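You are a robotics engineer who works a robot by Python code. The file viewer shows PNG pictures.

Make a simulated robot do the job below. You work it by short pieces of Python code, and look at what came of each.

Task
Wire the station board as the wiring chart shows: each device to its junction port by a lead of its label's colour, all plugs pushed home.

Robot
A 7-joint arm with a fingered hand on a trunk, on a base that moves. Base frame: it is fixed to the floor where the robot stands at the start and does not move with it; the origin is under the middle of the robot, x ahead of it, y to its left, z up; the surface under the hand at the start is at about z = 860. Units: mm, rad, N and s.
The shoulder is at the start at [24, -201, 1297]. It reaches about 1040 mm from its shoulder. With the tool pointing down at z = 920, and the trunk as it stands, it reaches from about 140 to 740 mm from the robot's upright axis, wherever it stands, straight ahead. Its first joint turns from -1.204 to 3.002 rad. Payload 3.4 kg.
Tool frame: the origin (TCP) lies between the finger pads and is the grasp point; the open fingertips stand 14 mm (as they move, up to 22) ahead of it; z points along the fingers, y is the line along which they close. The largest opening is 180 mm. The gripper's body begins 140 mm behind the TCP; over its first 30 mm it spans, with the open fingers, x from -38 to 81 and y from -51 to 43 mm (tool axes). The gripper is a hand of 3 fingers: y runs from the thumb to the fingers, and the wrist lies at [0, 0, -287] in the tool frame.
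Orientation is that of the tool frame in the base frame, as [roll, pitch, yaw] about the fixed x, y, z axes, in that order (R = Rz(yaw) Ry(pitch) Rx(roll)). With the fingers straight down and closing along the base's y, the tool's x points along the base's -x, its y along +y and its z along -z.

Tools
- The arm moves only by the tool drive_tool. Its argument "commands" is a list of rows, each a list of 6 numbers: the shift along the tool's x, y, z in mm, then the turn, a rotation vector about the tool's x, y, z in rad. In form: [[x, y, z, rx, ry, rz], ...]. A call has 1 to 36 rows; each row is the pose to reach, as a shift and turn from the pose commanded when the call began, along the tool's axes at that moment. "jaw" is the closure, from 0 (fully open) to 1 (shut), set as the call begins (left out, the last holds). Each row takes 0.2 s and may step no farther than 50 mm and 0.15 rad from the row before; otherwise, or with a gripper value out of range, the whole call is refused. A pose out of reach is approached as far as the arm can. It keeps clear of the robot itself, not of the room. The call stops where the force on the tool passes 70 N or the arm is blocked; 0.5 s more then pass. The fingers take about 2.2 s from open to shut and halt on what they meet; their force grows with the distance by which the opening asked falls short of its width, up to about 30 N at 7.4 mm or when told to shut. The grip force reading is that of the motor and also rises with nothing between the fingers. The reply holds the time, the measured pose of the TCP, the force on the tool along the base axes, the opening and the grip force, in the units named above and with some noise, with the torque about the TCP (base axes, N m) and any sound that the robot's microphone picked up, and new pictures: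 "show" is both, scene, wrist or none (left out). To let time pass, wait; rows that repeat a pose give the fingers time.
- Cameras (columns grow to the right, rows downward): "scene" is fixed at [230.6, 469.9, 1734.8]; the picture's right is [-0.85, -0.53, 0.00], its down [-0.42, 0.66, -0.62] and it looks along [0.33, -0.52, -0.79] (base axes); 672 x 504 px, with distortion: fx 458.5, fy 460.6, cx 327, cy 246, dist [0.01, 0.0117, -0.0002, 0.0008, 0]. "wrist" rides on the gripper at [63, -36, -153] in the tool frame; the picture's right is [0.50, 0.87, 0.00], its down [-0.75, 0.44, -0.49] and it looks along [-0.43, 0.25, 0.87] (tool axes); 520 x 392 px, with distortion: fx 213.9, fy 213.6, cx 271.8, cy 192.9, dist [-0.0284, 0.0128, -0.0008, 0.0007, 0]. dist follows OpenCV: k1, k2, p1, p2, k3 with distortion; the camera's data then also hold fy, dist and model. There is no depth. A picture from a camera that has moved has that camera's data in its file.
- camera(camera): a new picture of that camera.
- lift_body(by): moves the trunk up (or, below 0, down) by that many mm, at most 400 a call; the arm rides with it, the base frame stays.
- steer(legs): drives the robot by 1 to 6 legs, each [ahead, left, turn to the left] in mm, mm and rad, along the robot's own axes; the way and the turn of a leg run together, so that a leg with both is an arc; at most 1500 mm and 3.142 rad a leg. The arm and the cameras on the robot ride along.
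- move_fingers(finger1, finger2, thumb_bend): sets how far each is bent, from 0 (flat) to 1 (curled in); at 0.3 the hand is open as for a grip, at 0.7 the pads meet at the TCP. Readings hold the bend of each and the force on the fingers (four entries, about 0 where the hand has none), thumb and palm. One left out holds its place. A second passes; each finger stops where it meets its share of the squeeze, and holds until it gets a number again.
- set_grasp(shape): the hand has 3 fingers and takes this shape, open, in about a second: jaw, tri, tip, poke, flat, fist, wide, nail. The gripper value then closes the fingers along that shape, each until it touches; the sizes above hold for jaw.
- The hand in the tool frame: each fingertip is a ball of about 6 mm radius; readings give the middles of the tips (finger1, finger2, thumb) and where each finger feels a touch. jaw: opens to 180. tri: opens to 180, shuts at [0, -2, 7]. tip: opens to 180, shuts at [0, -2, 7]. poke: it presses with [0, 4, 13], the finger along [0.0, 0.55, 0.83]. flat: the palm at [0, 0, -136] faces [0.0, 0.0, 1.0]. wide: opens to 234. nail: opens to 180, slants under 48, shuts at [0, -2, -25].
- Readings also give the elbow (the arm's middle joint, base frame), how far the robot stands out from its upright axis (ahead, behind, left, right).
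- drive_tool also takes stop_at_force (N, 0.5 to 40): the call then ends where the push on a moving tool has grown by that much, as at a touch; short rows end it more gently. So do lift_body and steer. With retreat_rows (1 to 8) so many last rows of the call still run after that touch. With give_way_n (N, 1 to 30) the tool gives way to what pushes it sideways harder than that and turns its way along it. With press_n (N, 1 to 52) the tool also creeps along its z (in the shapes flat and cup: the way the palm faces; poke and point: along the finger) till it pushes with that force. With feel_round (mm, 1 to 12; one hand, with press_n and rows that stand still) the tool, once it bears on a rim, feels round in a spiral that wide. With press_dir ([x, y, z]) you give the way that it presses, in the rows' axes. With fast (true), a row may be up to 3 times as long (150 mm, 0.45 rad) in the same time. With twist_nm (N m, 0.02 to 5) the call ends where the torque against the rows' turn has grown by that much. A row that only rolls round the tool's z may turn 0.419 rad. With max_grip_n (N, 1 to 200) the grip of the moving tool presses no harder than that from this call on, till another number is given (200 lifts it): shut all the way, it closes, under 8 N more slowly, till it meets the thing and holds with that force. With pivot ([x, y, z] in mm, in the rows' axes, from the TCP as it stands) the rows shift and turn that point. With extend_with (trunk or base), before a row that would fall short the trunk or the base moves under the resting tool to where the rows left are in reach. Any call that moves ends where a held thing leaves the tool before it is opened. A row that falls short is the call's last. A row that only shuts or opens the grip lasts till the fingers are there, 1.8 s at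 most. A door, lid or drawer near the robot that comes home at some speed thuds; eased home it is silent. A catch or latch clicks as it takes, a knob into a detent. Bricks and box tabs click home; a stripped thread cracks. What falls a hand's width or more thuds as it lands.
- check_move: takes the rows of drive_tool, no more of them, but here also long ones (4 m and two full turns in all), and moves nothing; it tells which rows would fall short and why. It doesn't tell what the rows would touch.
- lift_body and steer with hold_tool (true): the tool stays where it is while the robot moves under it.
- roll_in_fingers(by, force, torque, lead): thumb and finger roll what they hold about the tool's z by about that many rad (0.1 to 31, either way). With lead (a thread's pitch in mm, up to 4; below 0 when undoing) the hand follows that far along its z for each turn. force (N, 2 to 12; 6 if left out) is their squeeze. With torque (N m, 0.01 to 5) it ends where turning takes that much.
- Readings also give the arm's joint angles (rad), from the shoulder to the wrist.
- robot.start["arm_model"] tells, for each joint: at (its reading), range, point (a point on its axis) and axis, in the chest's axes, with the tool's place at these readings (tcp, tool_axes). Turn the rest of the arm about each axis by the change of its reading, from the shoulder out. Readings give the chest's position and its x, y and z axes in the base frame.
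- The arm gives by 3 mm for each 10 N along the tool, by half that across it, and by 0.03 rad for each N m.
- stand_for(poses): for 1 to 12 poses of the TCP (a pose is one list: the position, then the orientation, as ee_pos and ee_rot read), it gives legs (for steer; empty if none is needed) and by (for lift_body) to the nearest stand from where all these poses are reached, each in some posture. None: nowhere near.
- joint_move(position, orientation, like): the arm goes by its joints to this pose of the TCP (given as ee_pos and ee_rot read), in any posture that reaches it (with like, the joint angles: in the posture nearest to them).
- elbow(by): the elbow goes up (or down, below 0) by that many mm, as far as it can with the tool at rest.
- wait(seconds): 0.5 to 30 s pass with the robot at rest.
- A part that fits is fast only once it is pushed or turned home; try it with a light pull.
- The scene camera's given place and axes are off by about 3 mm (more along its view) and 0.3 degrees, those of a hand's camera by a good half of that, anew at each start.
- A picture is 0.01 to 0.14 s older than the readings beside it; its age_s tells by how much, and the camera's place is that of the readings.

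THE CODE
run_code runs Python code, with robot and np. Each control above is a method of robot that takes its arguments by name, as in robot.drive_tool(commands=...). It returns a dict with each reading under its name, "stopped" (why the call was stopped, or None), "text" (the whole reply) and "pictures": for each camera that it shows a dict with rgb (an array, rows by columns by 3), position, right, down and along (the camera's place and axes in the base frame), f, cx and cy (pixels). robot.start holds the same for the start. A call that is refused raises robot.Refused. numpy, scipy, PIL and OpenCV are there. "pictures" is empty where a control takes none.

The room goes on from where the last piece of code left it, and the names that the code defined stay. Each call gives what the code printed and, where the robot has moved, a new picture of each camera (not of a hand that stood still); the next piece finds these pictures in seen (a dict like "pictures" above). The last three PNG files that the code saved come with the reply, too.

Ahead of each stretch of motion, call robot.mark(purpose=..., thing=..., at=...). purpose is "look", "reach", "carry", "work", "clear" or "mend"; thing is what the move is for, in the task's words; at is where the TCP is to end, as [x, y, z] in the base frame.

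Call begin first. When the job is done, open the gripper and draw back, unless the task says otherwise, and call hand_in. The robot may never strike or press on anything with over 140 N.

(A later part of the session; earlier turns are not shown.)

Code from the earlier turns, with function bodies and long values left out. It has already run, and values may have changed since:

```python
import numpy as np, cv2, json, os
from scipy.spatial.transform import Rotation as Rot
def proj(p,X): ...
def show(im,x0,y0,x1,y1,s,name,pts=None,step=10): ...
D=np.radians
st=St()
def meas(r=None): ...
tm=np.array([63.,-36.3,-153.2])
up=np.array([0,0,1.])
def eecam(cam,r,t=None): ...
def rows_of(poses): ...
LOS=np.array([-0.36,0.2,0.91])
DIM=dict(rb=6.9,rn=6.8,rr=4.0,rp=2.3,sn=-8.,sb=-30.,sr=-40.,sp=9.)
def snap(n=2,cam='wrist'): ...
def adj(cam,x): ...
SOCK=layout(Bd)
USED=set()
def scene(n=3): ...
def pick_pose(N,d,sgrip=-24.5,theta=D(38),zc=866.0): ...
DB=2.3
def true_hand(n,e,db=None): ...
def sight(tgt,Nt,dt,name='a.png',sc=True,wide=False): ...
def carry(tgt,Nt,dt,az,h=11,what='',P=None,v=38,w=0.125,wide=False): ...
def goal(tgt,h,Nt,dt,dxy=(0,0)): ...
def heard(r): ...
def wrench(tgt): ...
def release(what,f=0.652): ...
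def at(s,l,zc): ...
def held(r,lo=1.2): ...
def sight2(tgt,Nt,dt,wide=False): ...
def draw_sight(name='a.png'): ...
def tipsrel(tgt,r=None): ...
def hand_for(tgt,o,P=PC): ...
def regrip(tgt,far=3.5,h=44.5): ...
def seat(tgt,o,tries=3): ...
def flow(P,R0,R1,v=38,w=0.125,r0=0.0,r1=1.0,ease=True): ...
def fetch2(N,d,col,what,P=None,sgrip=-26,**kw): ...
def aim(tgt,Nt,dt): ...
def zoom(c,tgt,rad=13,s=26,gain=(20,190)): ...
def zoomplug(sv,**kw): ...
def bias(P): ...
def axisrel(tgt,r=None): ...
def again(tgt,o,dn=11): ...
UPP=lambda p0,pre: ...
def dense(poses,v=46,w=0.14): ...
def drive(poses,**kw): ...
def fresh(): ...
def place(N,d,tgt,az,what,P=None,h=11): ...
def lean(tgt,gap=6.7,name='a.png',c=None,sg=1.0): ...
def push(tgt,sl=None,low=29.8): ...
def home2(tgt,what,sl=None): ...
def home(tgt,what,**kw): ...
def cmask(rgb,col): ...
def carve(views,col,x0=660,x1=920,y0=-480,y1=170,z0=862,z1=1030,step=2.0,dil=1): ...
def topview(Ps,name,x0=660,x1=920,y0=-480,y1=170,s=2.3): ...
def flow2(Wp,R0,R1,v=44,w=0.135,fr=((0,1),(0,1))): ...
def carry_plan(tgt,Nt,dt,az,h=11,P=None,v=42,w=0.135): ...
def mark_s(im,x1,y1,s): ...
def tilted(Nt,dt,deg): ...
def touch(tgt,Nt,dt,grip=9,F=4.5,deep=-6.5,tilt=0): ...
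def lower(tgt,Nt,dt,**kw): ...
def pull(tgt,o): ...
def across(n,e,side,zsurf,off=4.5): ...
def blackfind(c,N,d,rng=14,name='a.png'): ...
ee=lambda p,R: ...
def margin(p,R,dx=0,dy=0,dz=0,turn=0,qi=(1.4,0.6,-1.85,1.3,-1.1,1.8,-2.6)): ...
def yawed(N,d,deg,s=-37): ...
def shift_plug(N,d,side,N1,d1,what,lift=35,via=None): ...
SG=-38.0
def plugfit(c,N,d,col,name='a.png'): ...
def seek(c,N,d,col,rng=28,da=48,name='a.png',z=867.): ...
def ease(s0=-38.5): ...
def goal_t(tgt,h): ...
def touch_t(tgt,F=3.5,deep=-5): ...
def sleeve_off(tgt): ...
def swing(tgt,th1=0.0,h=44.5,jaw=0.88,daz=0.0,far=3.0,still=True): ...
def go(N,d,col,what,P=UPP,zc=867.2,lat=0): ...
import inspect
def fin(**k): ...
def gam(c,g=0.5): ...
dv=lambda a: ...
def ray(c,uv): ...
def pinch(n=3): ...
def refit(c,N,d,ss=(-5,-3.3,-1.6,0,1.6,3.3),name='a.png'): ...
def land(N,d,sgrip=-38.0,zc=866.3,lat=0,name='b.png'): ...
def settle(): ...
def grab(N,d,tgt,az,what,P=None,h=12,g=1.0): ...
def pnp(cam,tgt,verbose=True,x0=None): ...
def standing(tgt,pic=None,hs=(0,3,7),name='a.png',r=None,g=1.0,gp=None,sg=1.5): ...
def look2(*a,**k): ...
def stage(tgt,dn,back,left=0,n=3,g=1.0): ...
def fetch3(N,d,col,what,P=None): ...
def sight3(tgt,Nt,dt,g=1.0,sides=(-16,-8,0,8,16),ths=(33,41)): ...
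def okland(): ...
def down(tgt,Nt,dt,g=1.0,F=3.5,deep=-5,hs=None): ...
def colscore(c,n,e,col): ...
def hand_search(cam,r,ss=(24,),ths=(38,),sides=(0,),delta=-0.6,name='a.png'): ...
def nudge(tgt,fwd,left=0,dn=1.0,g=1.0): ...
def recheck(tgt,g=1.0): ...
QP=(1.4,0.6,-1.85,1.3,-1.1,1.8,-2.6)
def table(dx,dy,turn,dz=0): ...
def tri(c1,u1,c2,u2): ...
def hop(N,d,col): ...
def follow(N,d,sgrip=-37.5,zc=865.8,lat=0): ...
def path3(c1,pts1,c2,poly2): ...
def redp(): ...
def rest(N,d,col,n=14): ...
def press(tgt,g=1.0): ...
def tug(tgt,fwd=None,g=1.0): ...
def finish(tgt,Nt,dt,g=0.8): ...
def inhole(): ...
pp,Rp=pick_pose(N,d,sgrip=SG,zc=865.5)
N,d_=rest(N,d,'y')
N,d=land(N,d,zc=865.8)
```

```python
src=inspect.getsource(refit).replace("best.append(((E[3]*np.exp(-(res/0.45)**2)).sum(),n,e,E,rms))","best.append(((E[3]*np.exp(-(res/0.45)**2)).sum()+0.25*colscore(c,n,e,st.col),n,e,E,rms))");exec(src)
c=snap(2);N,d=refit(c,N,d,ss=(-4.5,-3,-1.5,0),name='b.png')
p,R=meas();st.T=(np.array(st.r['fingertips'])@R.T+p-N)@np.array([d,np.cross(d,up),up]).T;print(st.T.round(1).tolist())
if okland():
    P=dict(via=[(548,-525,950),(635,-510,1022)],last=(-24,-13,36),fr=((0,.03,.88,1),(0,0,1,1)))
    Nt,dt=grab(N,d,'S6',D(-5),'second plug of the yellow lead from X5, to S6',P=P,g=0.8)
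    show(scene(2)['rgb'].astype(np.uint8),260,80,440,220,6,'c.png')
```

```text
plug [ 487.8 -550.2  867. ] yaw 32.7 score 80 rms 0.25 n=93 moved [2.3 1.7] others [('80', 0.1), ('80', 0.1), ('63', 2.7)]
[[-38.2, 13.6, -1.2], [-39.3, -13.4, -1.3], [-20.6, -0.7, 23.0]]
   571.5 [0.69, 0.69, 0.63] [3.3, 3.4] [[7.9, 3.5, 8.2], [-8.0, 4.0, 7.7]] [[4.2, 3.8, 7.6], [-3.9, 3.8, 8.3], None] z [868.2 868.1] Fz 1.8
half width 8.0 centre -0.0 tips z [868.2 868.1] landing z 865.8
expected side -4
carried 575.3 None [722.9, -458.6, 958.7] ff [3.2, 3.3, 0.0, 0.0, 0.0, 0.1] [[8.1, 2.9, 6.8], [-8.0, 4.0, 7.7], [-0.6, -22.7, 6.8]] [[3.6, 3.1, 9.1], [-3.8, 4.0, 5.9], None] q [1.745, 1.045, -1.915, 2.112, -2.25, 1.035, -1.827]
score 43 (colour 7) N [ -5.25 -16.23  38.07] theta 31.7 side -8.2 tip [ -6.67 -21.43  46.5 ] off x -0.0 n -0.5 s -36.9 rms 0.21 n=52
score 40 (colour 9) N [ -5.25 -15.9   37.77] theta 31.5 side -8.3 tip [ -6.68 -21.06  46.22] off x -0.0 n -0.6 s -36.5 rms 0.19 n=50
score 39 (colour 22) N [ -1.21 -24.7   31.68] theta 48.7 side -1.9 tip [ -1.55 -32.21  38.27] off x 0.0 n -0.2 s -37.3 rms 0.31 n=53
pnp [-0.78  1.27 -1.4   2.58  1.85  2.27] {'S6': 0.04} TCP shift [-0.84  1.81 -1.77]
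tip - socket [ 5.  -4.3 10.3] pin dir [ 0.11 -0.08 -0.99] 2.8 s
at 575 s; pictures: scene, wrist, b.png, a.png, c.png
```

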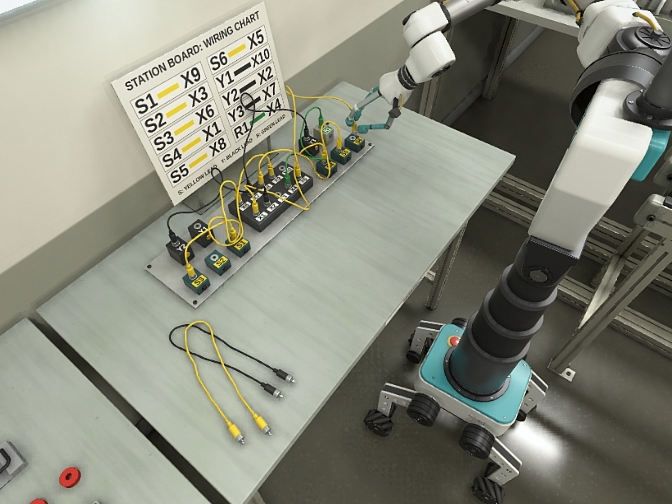

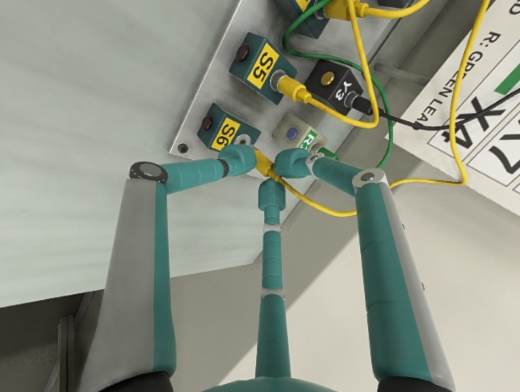

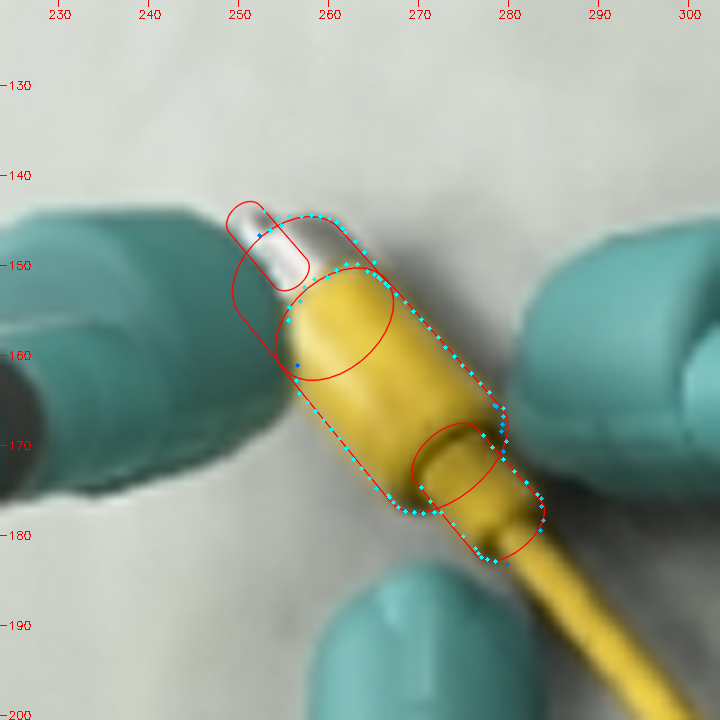

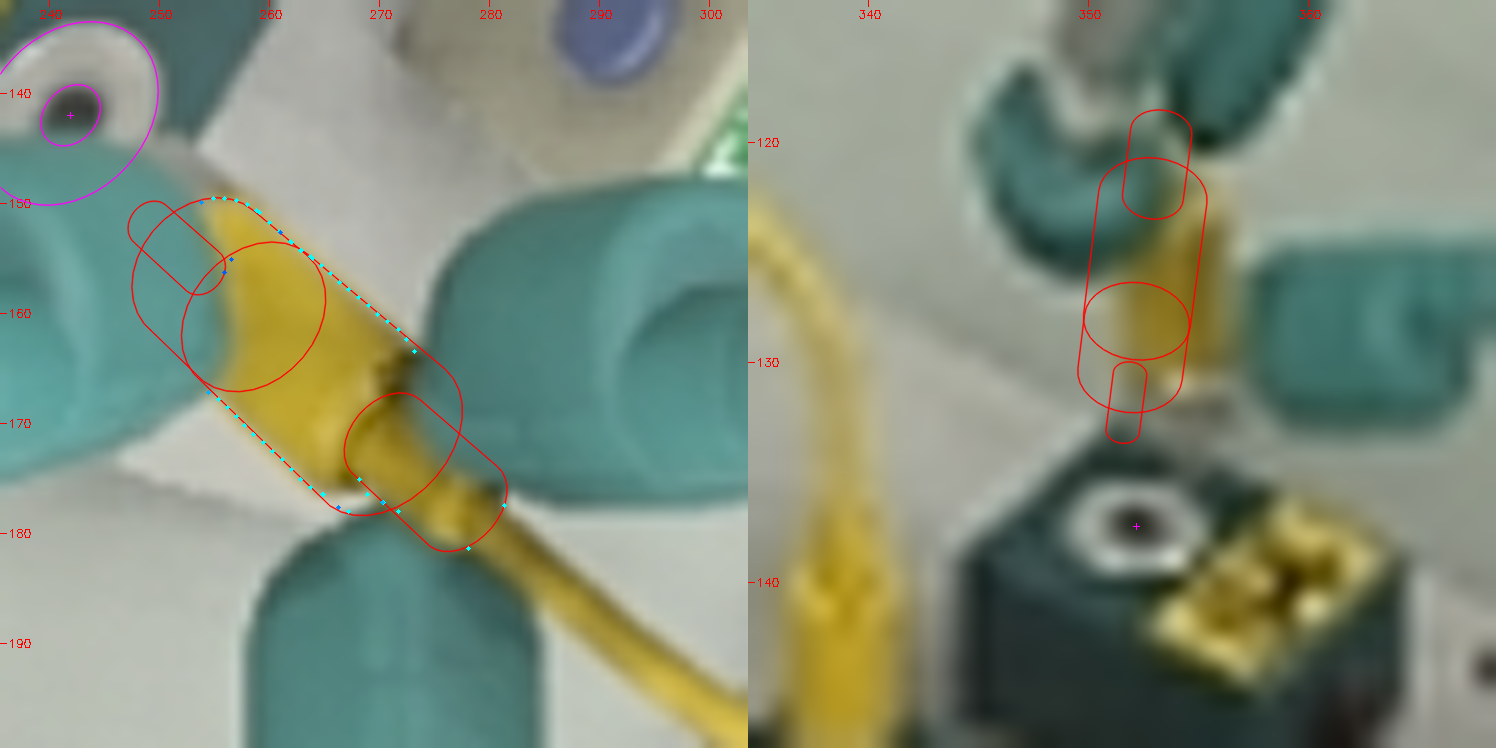

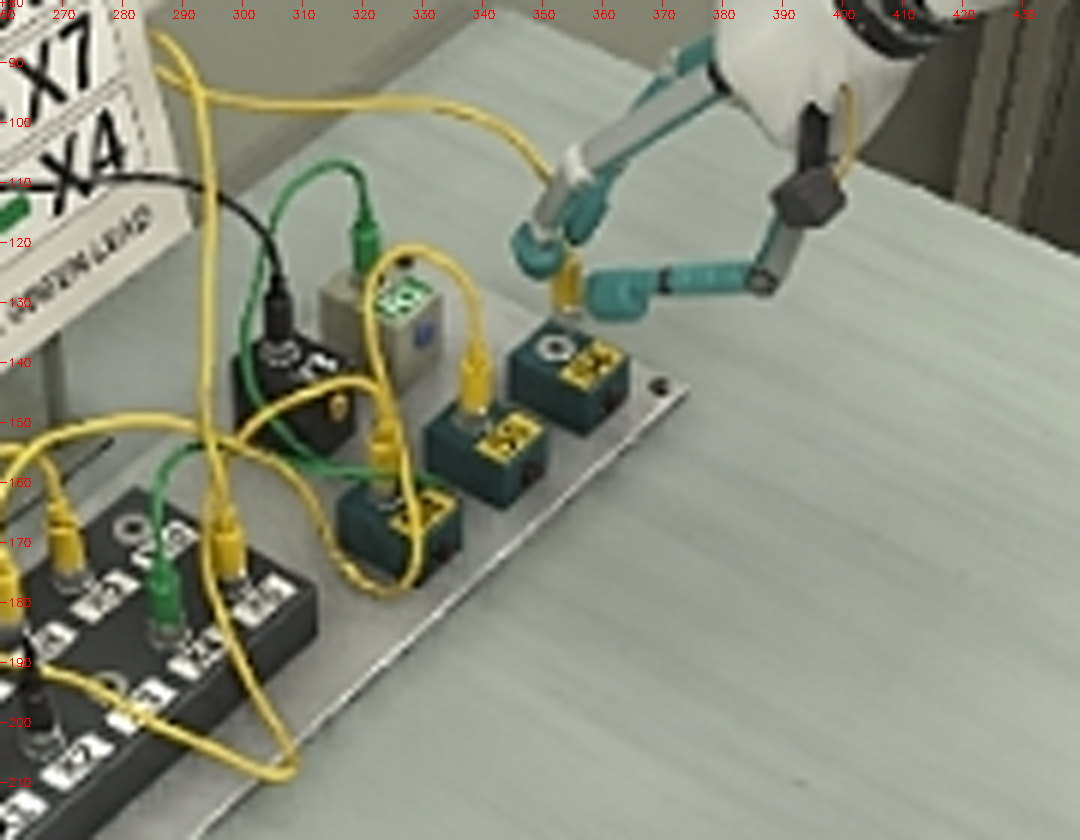

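```python
fresh(); st.r['pictures']['scene']=scene(2); Nt,dt=sight3('S6',Nt,dt,g=0.8,sides=(-4,0),ths=(46,49,52)); draw_sight('a.png')
print(Nt,dt)
```

```text
score 39 (colour 22) N [ -1.19 -24.65  31.69] theta 48.7 side -1.9 tip [ -1.52 -32.16  38.28] off x -0.0 n -0.2 s -37.3 rms 0.32 n=53
score 39 (colour 22) N [ -1.19 -24.65  31.69] theta 48.7 side -1.9 tip [ -1.52 -32.16  38.28] off x -0.0 n -0.2 s -37.3 rms 0.31 n=53
score 39 (colour 22) N [ -1.19 -24.64  31.7 ] theta 48.7 side -1.9 tip [ -1.52 -32.14  38.3 ] off x -0.0 n -0.2 s -37.3 rms 0.31 n=53
pnp [-0.78  1.27 -1.4   2.58  1.86  2.27] {'S6': 0.04} TCP shift [-0.84  1.81 -1.77]
tip - socket [-8.6  0.8 10.5] pin dir [-0.19  0.03 -0.98] 1.3 s
[ -1.19 -24.65  31.69] [-0.03 -0.75  0.66]
at 575 s; pictures: a.png
```

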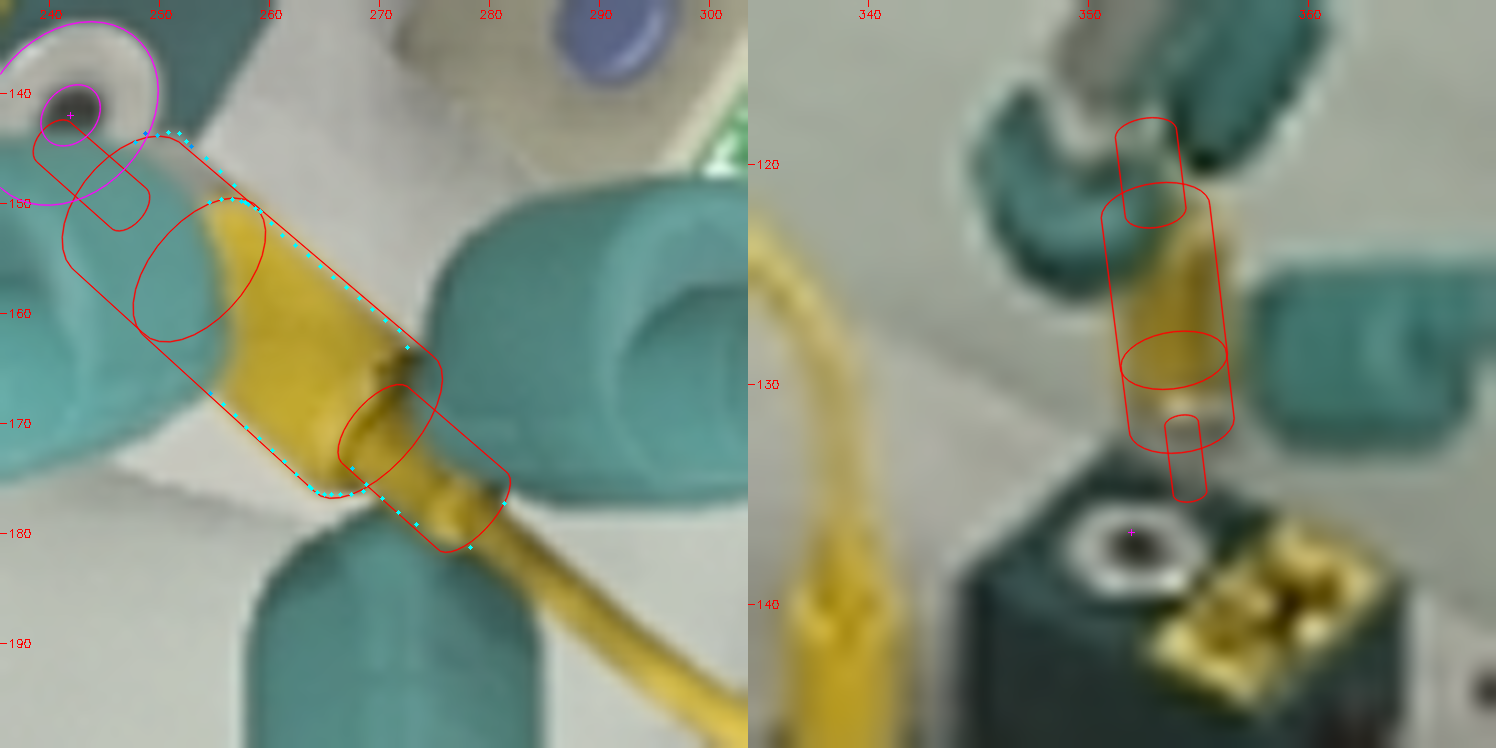

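```python
ok=finish('S6',Nt,dt)
print(ok)
if ok: USED.add('S6')
```

```text
touched 577.4 None [719.5, -457.8, 944.2] F [0.3, -0.5, 3.0] ff [3.4, 3.3, 0.0, 0.0, 0.0, 0.0] [[8.0, 3.7, 6.8], [-8.2, 4.8, 8.3], [-0.6, -22.7, 6.8]]
tip - socket by the readings [-2.1  0.3 -3.2] []
   pinch rel socket (toward hand, left, up) [ 1.1  0.3 44.8] half width 8.1 F [0.3, -0.5, 3.0] ff [3.4, 3.3] 0.0 []
score 39 (colour 24) N [ -1.72 -23.32  32.54] theta 47.4 side -2.5 tip [ -2.16 -30.68  39.3 ] off x 0.0 n -0.3 s -37.2 rms 0.32 n=58
score 39 (colour 24) N [ -1.72 -23.36  32.51] theta 47.5 side -2.5 tip [ -2.16 -30.72  39.26] off x 0.0 n -0.3 s -37.3 rms 0.32 n=58
score 38 (colour 24) N [ -1.4  -23.31  32.33] theta 47.5 side -2.0 tip [ -1.74 -30.69  39.07] off x -0.0 n -0.3 s -37.1 rms 0.33 n=58
no rings
by the picture: tip (toward hand, left, up) [ 0.3 -0.1 -2.8] sleeve [ 1.5  0.4 43.2]
   pinch rel socket (toward hand, left, up) [ 1.1  0.3 44.8] half width 8.1 F [0.3, -0.5, 3.0] ff [3.4, 3.3] 0.0 []
578.6 None [[9.3, 6.4, 6.9], [-8.9, 5.3, 6.5]]
   pinch rel socket (toward hand, left, up) [ 1.4 -0.2 39.3] half width 9.1 F [0.3, -1.0, 6.2] ff [2.2, 4.7] 0.1 []
no rings
score 43 gap 4.7 rms 0.26 sleeve (toward hand, left, up) [-2.1 -1.4 40.7]
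580.0 None [[10.9, 6.7, 8.0], [-8.8, 0.1, 7.7]]
   pinch rel socket (toward hand, left, up) [ 4.2  1.5 25.9] half width 9.9 F [-0.8, -0.9, 0.1] ff [0.8, 0.5] 0.1 []
no rings
score 22 gap -1.0 rms 0.51 sleeve (toward hand, left, up) [ 6.5  1.9 34.3]
CHECK
False
at 580 s; pictures: scene, wrist, b.png, a.png
```

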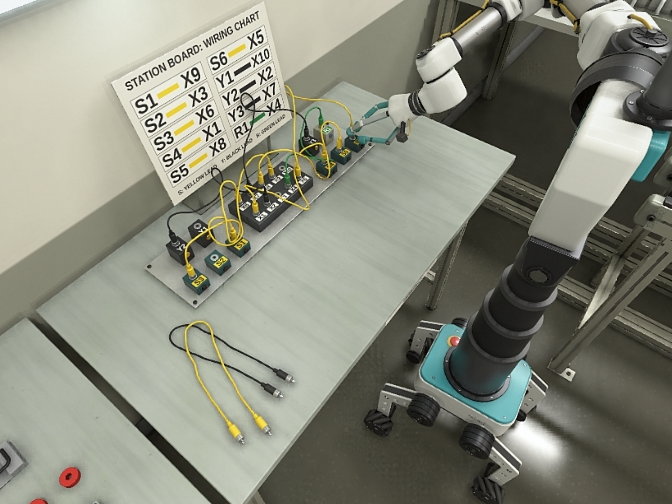

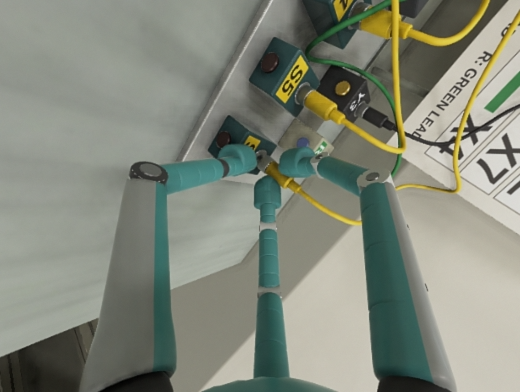

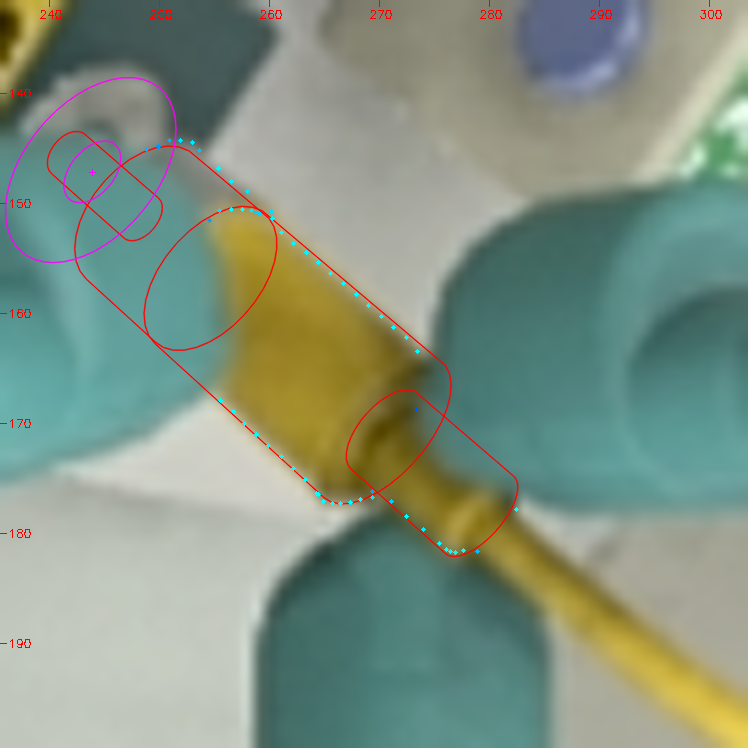

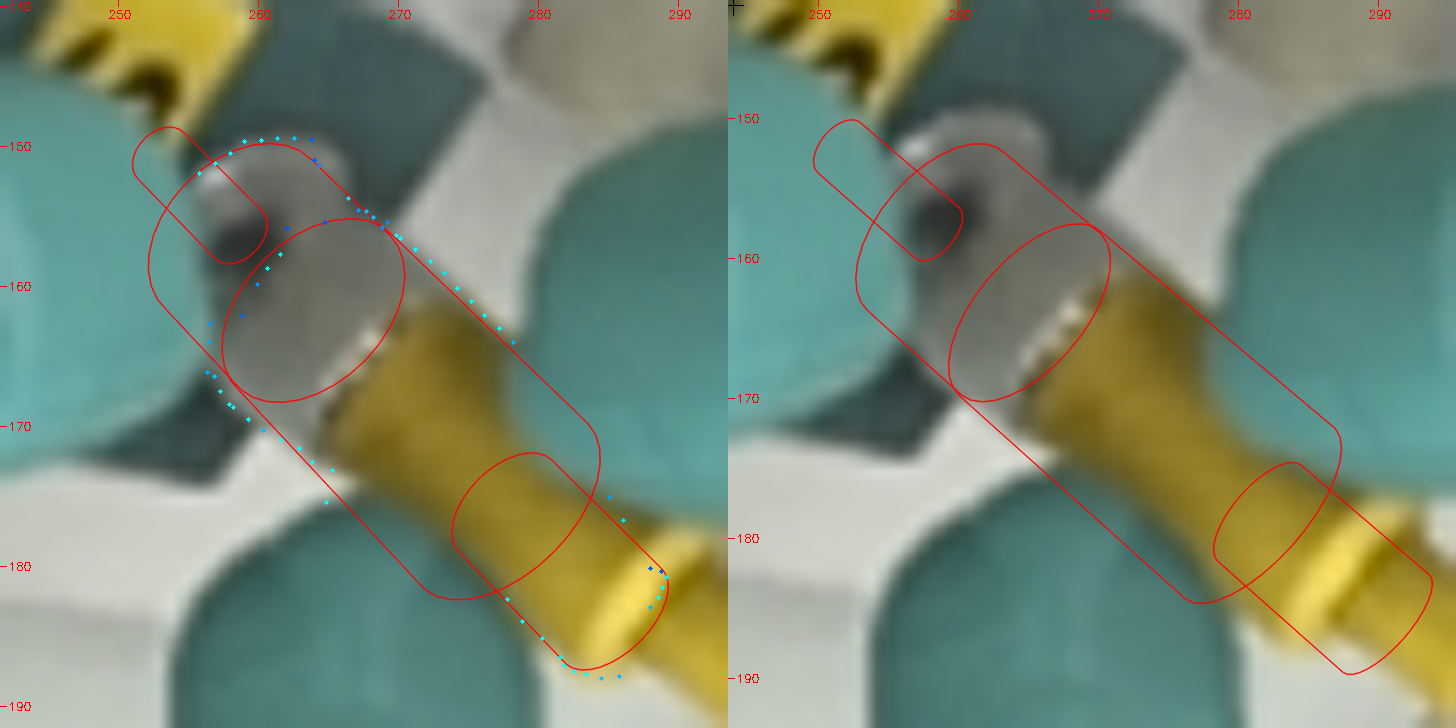

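```python
import inspect
fresh()
print(st.r['text'])
W=st.r['pictures']['wrist']['rgb'];S=scene(2)['rgb']
from PIL import Image
a=Image.fromarray(np.uint8(W)).crop((215,120,335,240)).resize((840,840),Image.BICUBIC)
b=Image.fromarray(np.uint8(S)).crop((325,105,385,165)).resize((840,840),Image.BICUBIC)
Image.fromarray(np.hstack([np.array(a),np.array(b)])).save('a.png')
```

```text
time: 580.0
ee_pos: [716.7, -458.1, 926.1]
ee_rot: [2.288, -0.032, 1.628]
force: [-0.8, -0.9, 0.1]
moment: [-0.03, -0.01, 0.03]
opening: 15.2
grip_force: 1.1
shape: fingers
bend: [0.67, 0.69, 0.63]
finger forces: [0.8, 0.5, 0.0, 0.1, 0.1, 0.0]
fingertips: [[10.9, 6.7, 8.0], [-8.8, 0.1, 7.7], [-0.6, -22.7, 6.8]]
touch: [[6.0, 8.0, 10.0], [-5.3, 2.1, 14.2], -]
joint angles: [1.613, 1.061, -1.946, 2.234, -2.688, 1.045, -1.609]
elbow: [388.3, -774.4, 1274.0]
joints allow a turn about the tool's z of: [6.283, -1.92]
trunk travel left (down, up): [-388.0, 155.0]
robot x, y, heading: [148.5, -253.2, -0.003]
stands out: [586.0, 283.0, 265.0, 604.0]
chest position: [160.9, -259.7, 1280.2]
chest axes: [[0.9998, -0.0027, -0.0216], [0.0028, 1.0, 0.0047], [0.0216, -0.0048, 0.9998]]
at 580 s; pictures: a.png
```

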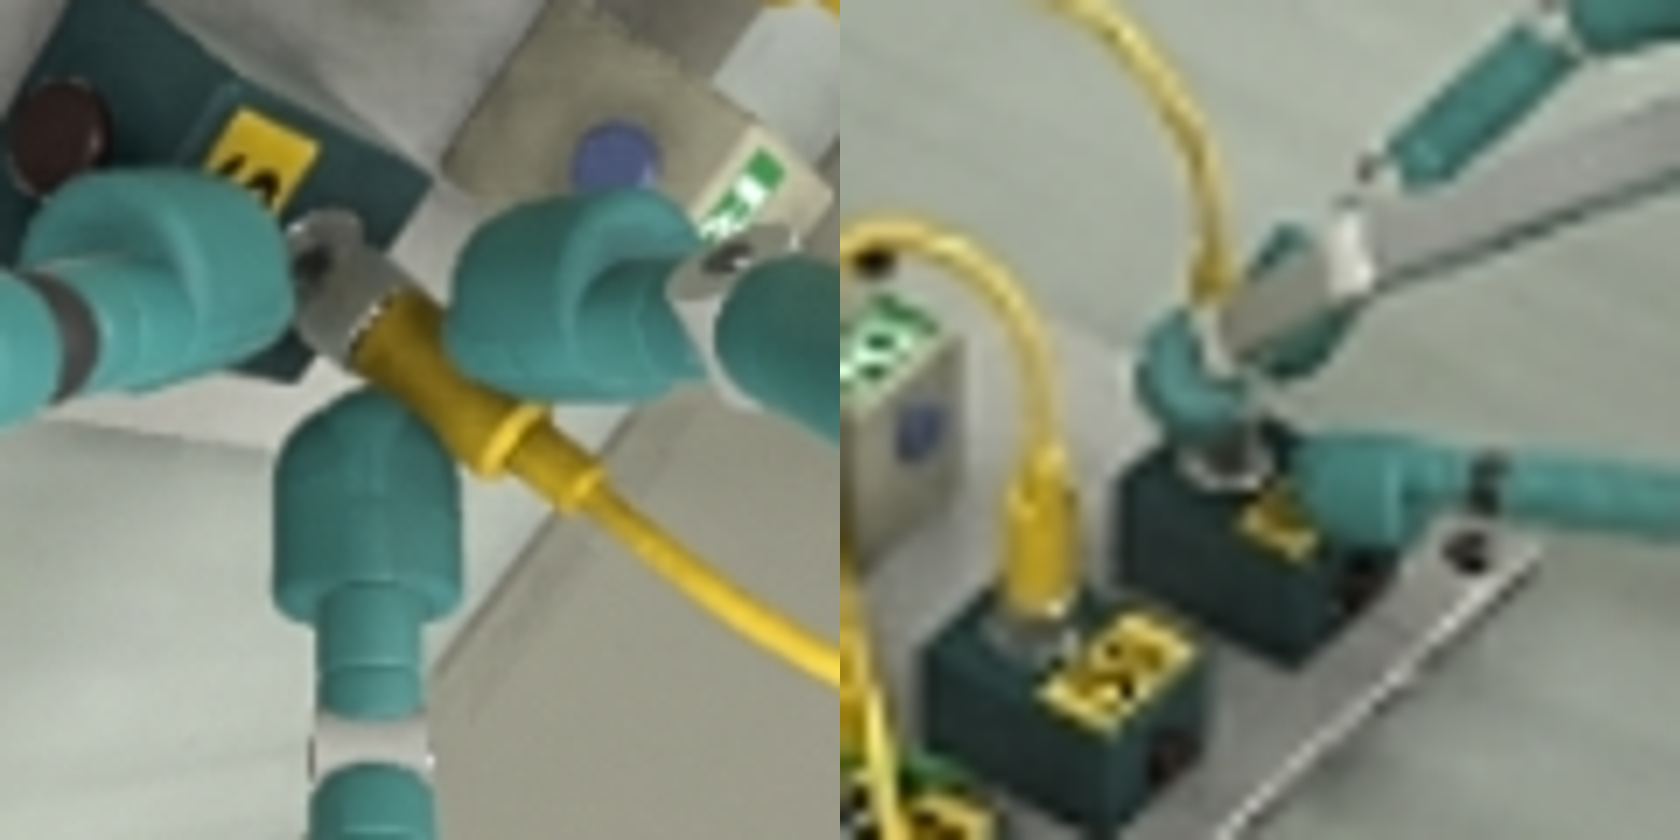

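```python
print(DIM,DB,tm,st.dp,st.p,SG)
p,R=meas();T=np.array(st.r['fingertips'])@R.T+p+st.dp
hd=np.array([-np.cos(st.az),np.sin(st.az),0]);B=np.array([hd,np.cross(up,-hd),up]).T
print(((T-SOCK['S6'])@B).round(1))
Wc=snap(3);Sc=scene(3)
a=show(np.uint8(Wc['rgb']),215,115,305,205,9,None);b=show(np.uint8(Sc['rgb']),335,120,380,165,18,None,step=5)
Image.fromarray(np.hstack([a,b])).save('a.png')
```

```text
{'rb': 6.838691806050975, 'rn': 6.724125602042872, 'rr': 3.8329790391478147, 'rp': 2.1594677471398143, 'sn': -9.28285924905629, 'sb': -30.33939369929139, 'sr': -41.16271183794774, 'sp': 10.0} 2.3 [  63.   -36.3 -153.2] [-0.82  1.8  -1.78] [ 716.43 -456.01  924.62] -38.0
[[ 3.5 12.  29.6]
 [ 8.7 -7.4 24.2]
 [24.1  1.8  7.9]]
at 580 s; pictures: a.png
```

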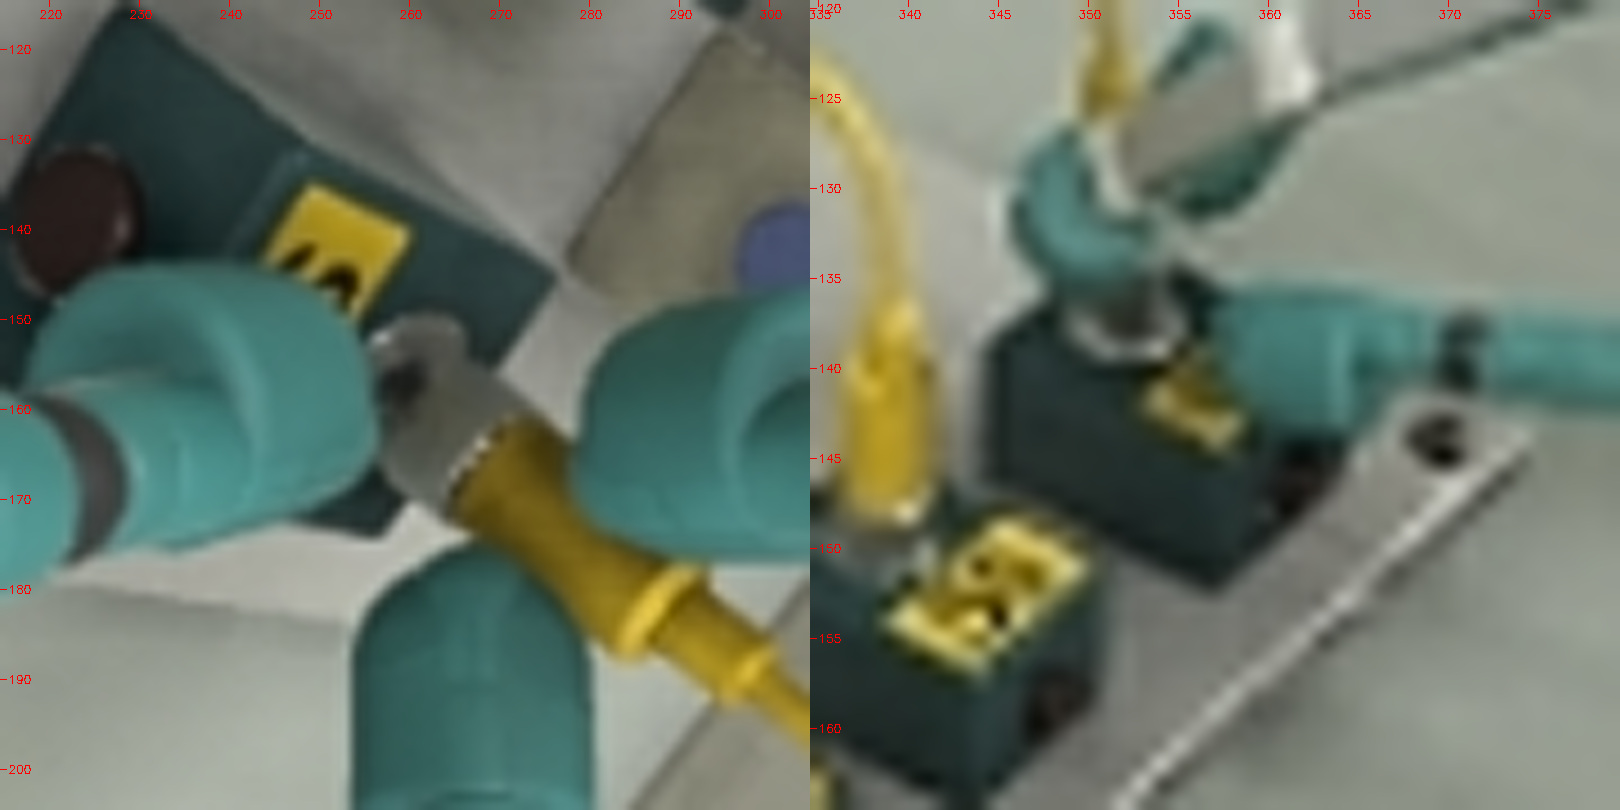

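```python
c=adj(Wc,st.x0) 
M=SOCK['S6']
hd=np.array([-np.cos(st.az),np.sin(st.az),0]);B=np.array([hd,np.cross(up,-hd),up]).T
def mk2(x):
    e=np.array([x[3]/30,x[4]/30,-1.]);e/=np.linalg.norm(e);return M+[x[0],x[1],0]-e*x[2],e
a=show(np.uint8(Wc['rgb']),245,140,315,210,11,None,pts=proj(c,[M,M+up*5,M+up*(5+9.3),M+up*(5+30.3),M+up*(5+41.2)]));b=show(np.uint8(Sc['rgb']),335,108,370,143,22,None,step=5,pts=proj(Sc,[M,M+up*5,M+up*(5+9.3),M+up*(5+30.3),M+up*(5+41.2)]))
Image.fromarray(np.hstack([a,b])).save('a.png')
print(proj(c,[M,M+up*5,M+up*(5+9.3),M+up*(5+30.3),M+up*(5+41.2)]).round(1))
print(proj(Sc,[M,M+up*5,M+up*(5+9.3),M+up*(5+30.3),M+up*(5+41.2)]).round(1))
```

```text
[[258.4 158.1]
 [262.  161.3]
 [268.9 167.3]
 [285.6 181.8]
 [294.9 189.8]]
[[352.2 137.4]
 [352.2 136. ]
 [352.4 133.4]
 [352.7 127.2]
 [352.8 124. ]]
at 580 s; pictures: a.png
```

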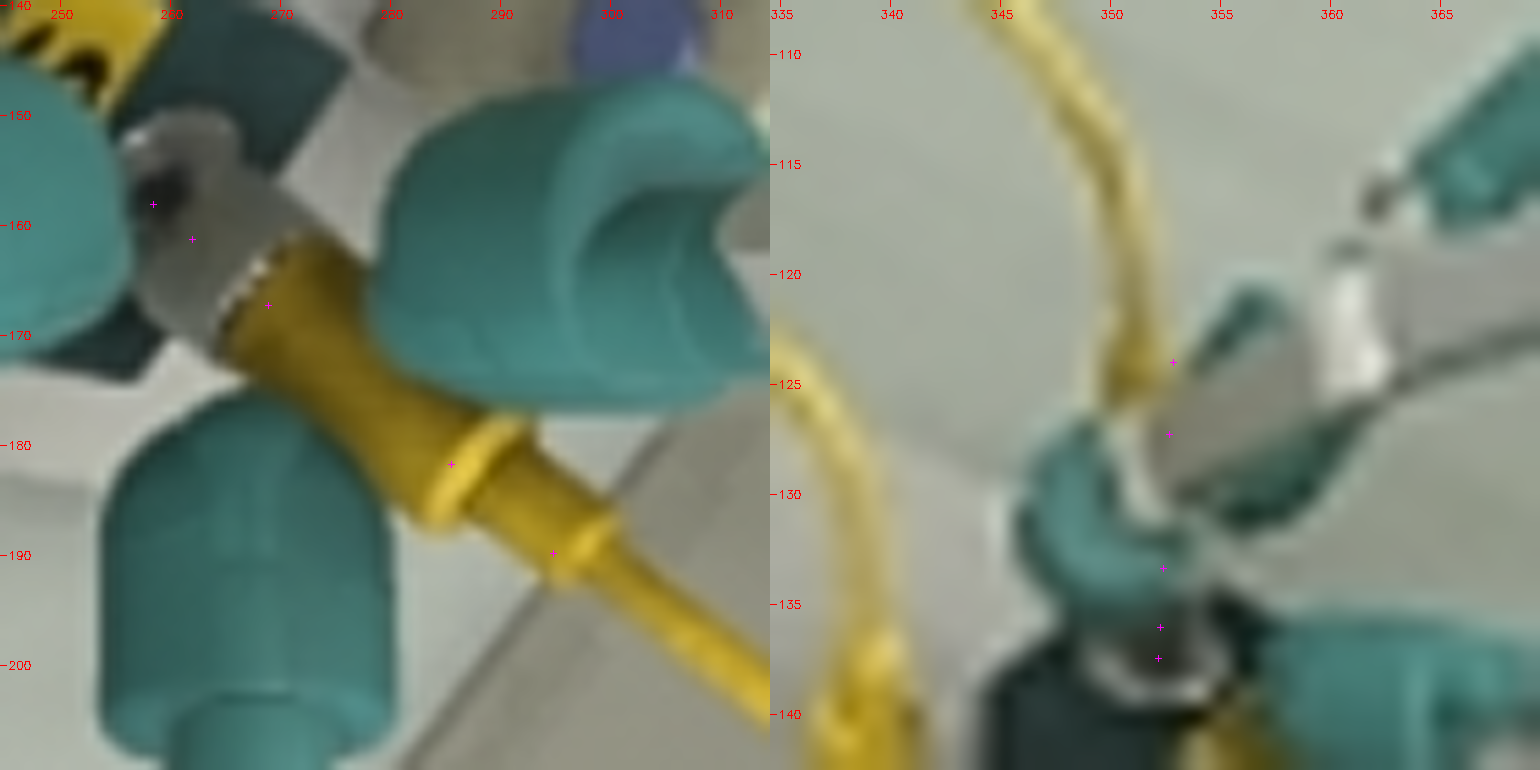

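```python
top,e_=tri(c,[297.5,189.5],Sc,[351.1,123.3]);print(top,e_,((top-M)@B).round(1))
p,R=meas();lf=np.cross(up,-hd)
q=p+up*19.0-hd*6.0-lf*0.3
robot.mark(purpose='mend',thing='pinch the sleeve of the plug in S6 again',at=[float(v) for v in q])
fin(finger1=0.656,finger2=0.656)
fresh();gp,sl=standing('S6',hs=(6.7,),gp=6.7,g=0.8,name='b.png')
st.p,st.R=p,R
r=drive([(p+up*7-hd*1.5,R),(p+up*15-hd*4.5,R),(q,R)],show='both');print(r['ee_pos'],r['fingertips']);st.o=tipsrel('S6')
gp,sl=standing('S6',hs=(6.7,),gp=6.7,g=0.8,name='c.png')
Wc=eecam(r['pictures']['wrist'],r);Sc=scene(3);c=adj(Wc,st.x0)
a=show(np.uint8(Wc['rgb']),225,125,295,195,11,None,pts=proj(c,[M,M+up*6.7,M+up*(6.7+9.3),M+up*(6.7+30.3),M+up*(6.7+41.2)]));b=show(np.uint8(Sc['rgb']),335,108,370,143,22,None,step=5,pts=proj(Sc,[M,M+up*6.7,M+up*(6.7+9.3),M+up*(6.7+30.3),M+up*(6.7+41.2)]))
Image.fromarray(np.hstack([a,b])).save('a.png')
```

```text
[ 736. -457.  941.] 0.3 [-5.7 -1.  46.2]
   580.9 [0.65, 0.65, 0.63] [0.0, 0.1] [[14.6, 8.4, 6.7], [-15.7, 7.9, 7.0]] None z [928.3 926.7] Fz 0.21
pnp [-0.86  0.96 -1.38  2.27  1.92  1.78] {'S6': 0.01} TCP shift [-0.92  1.38 -1.77]
score 64 gap 6.1 rms 0.33 sleeve (toward hand, left, up) [-1.3  0.6 42.1]
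[721.7, -457.1, 942.7] [[14.6, 8.4, 6.7], [-15.2, 9.0, 7.3], [-0.6, -22.7, 6.8]]
   pinch rel socket (toward hand, left, up) [-3.7  0.4 47.1] half width 14.9 F [1.3, -0.1, -0.4] ff [0.0, 0.0] 0.0 []
no rings
score 54 gap 4.8 rms 0.28 sleeve (toward hand, left, up) [-1.2  1.5 40.8]
at 582 s; pictures: scene, wrist, b.png, c.png, a.png
```

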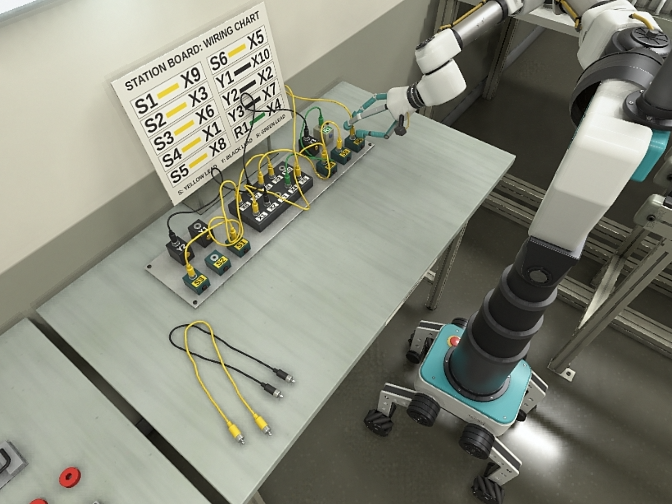

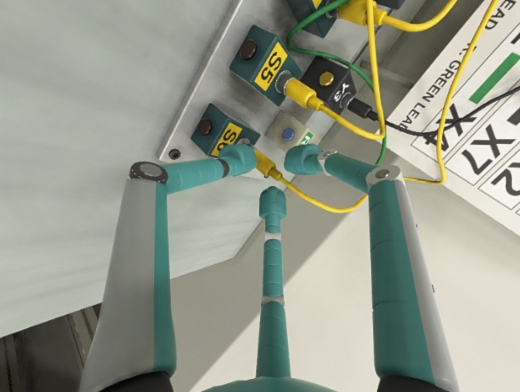

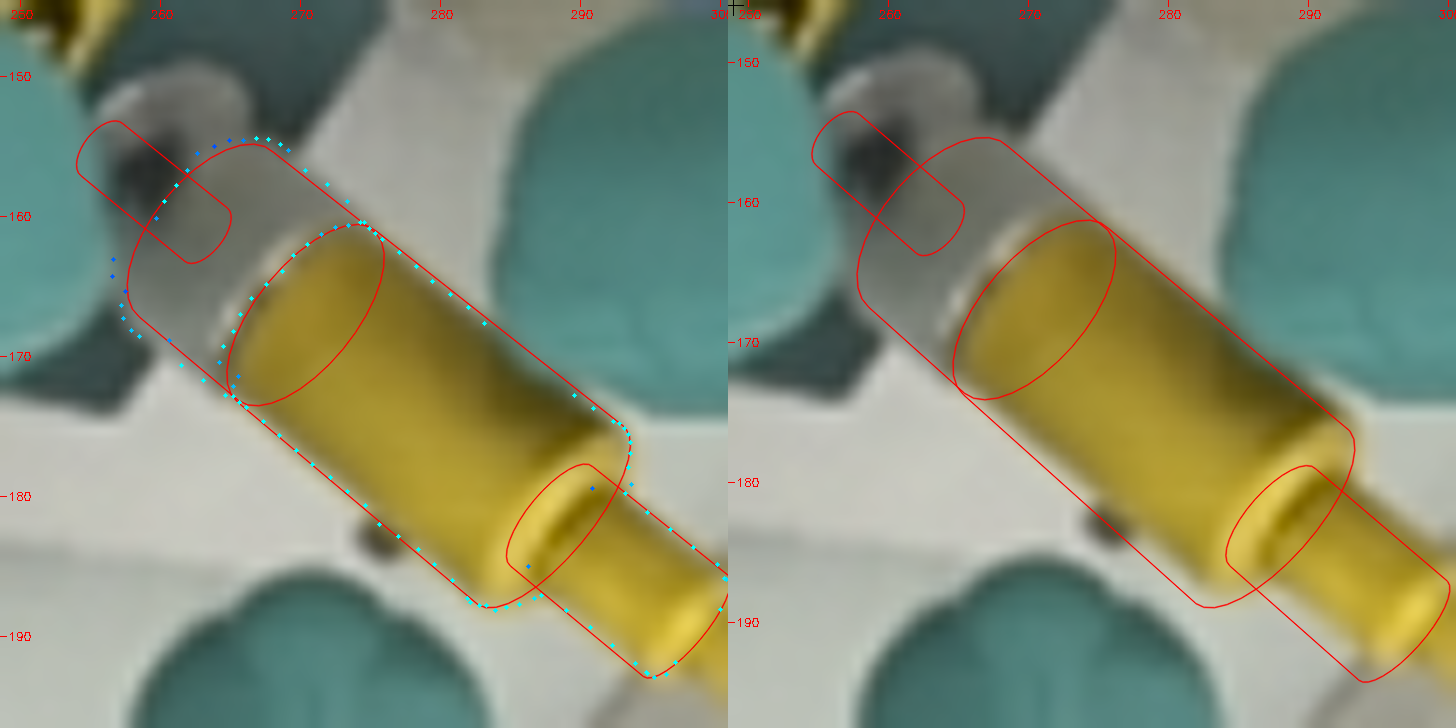

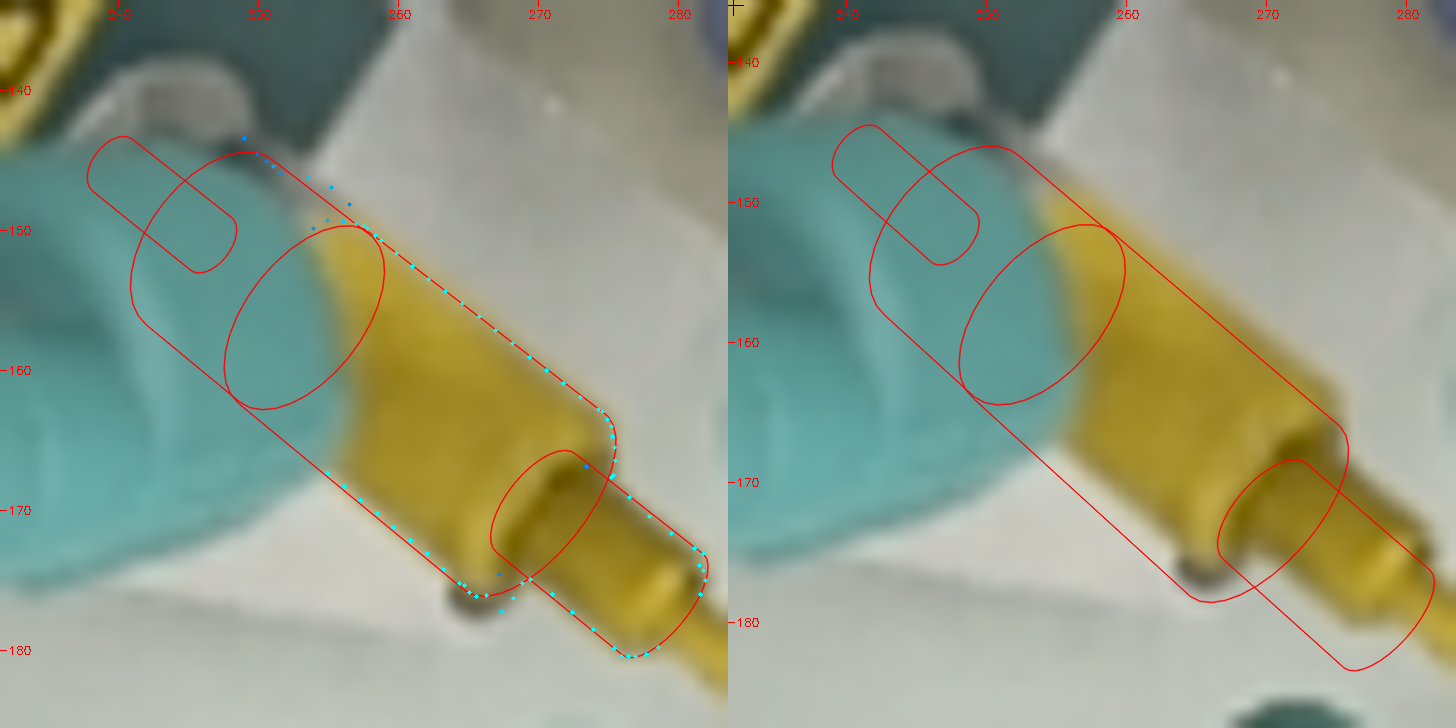

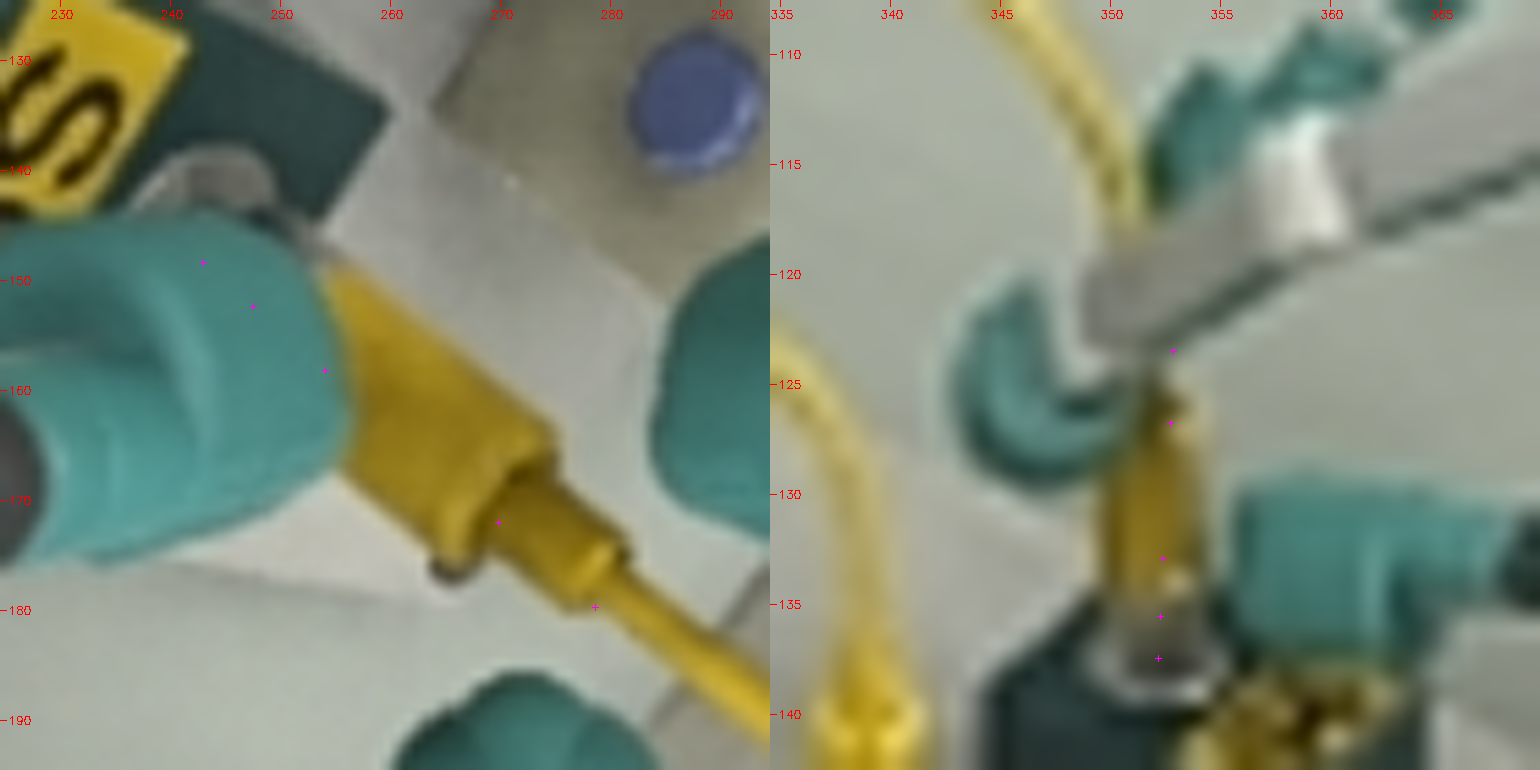

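```python
p0,R0=st.p.copy(),st.R.copy()
r=drive([(p0-hd*3.0-up*0.8,R0)]);st.o=tipsrel('S6')
pinch(3);st.o=tipsrel('S6')
fresh();gp,sl=standing('S6',hs=(5.5,),gp=5.5,g=0.8,name='c.png')
print(st.r['touch'] if 'touch' in st.r else None)
```

```text
pinch rel socket (toward hand, left, up) [-7.4  1.1 47.8] half width 14.9 F [0.3, -0.8, -0.3] ff [0.0, 0.0] 0.0 []
   583.9 [0.69, 0.69, 0.63] [3.5, 3.5] [[7.7, 3.7, 7.8], [-8.1, 4.0, 8.4]] [[4.1, 3.4, 6.6], [-4.5, 3.5, 8.1], None] z [941.5 940.8] Fz 0.54
   pinch rel socket (toward hand, left, up) [-5.5  1.1 43.5] half width 7.9 F [0.2, 0.0, 1.9] ff [3.5, 3.5] 0.0 []
no rings
score 31 gap 5.6 rms 0.36 sleeve (toward hand, left, up) [-1.3  2.3 41.5]
[[4.1, 3.4, 6.6], [-4.5, 3.5, 8.1], None]
at 584 s; pictures: scene, wrist, c.png
```

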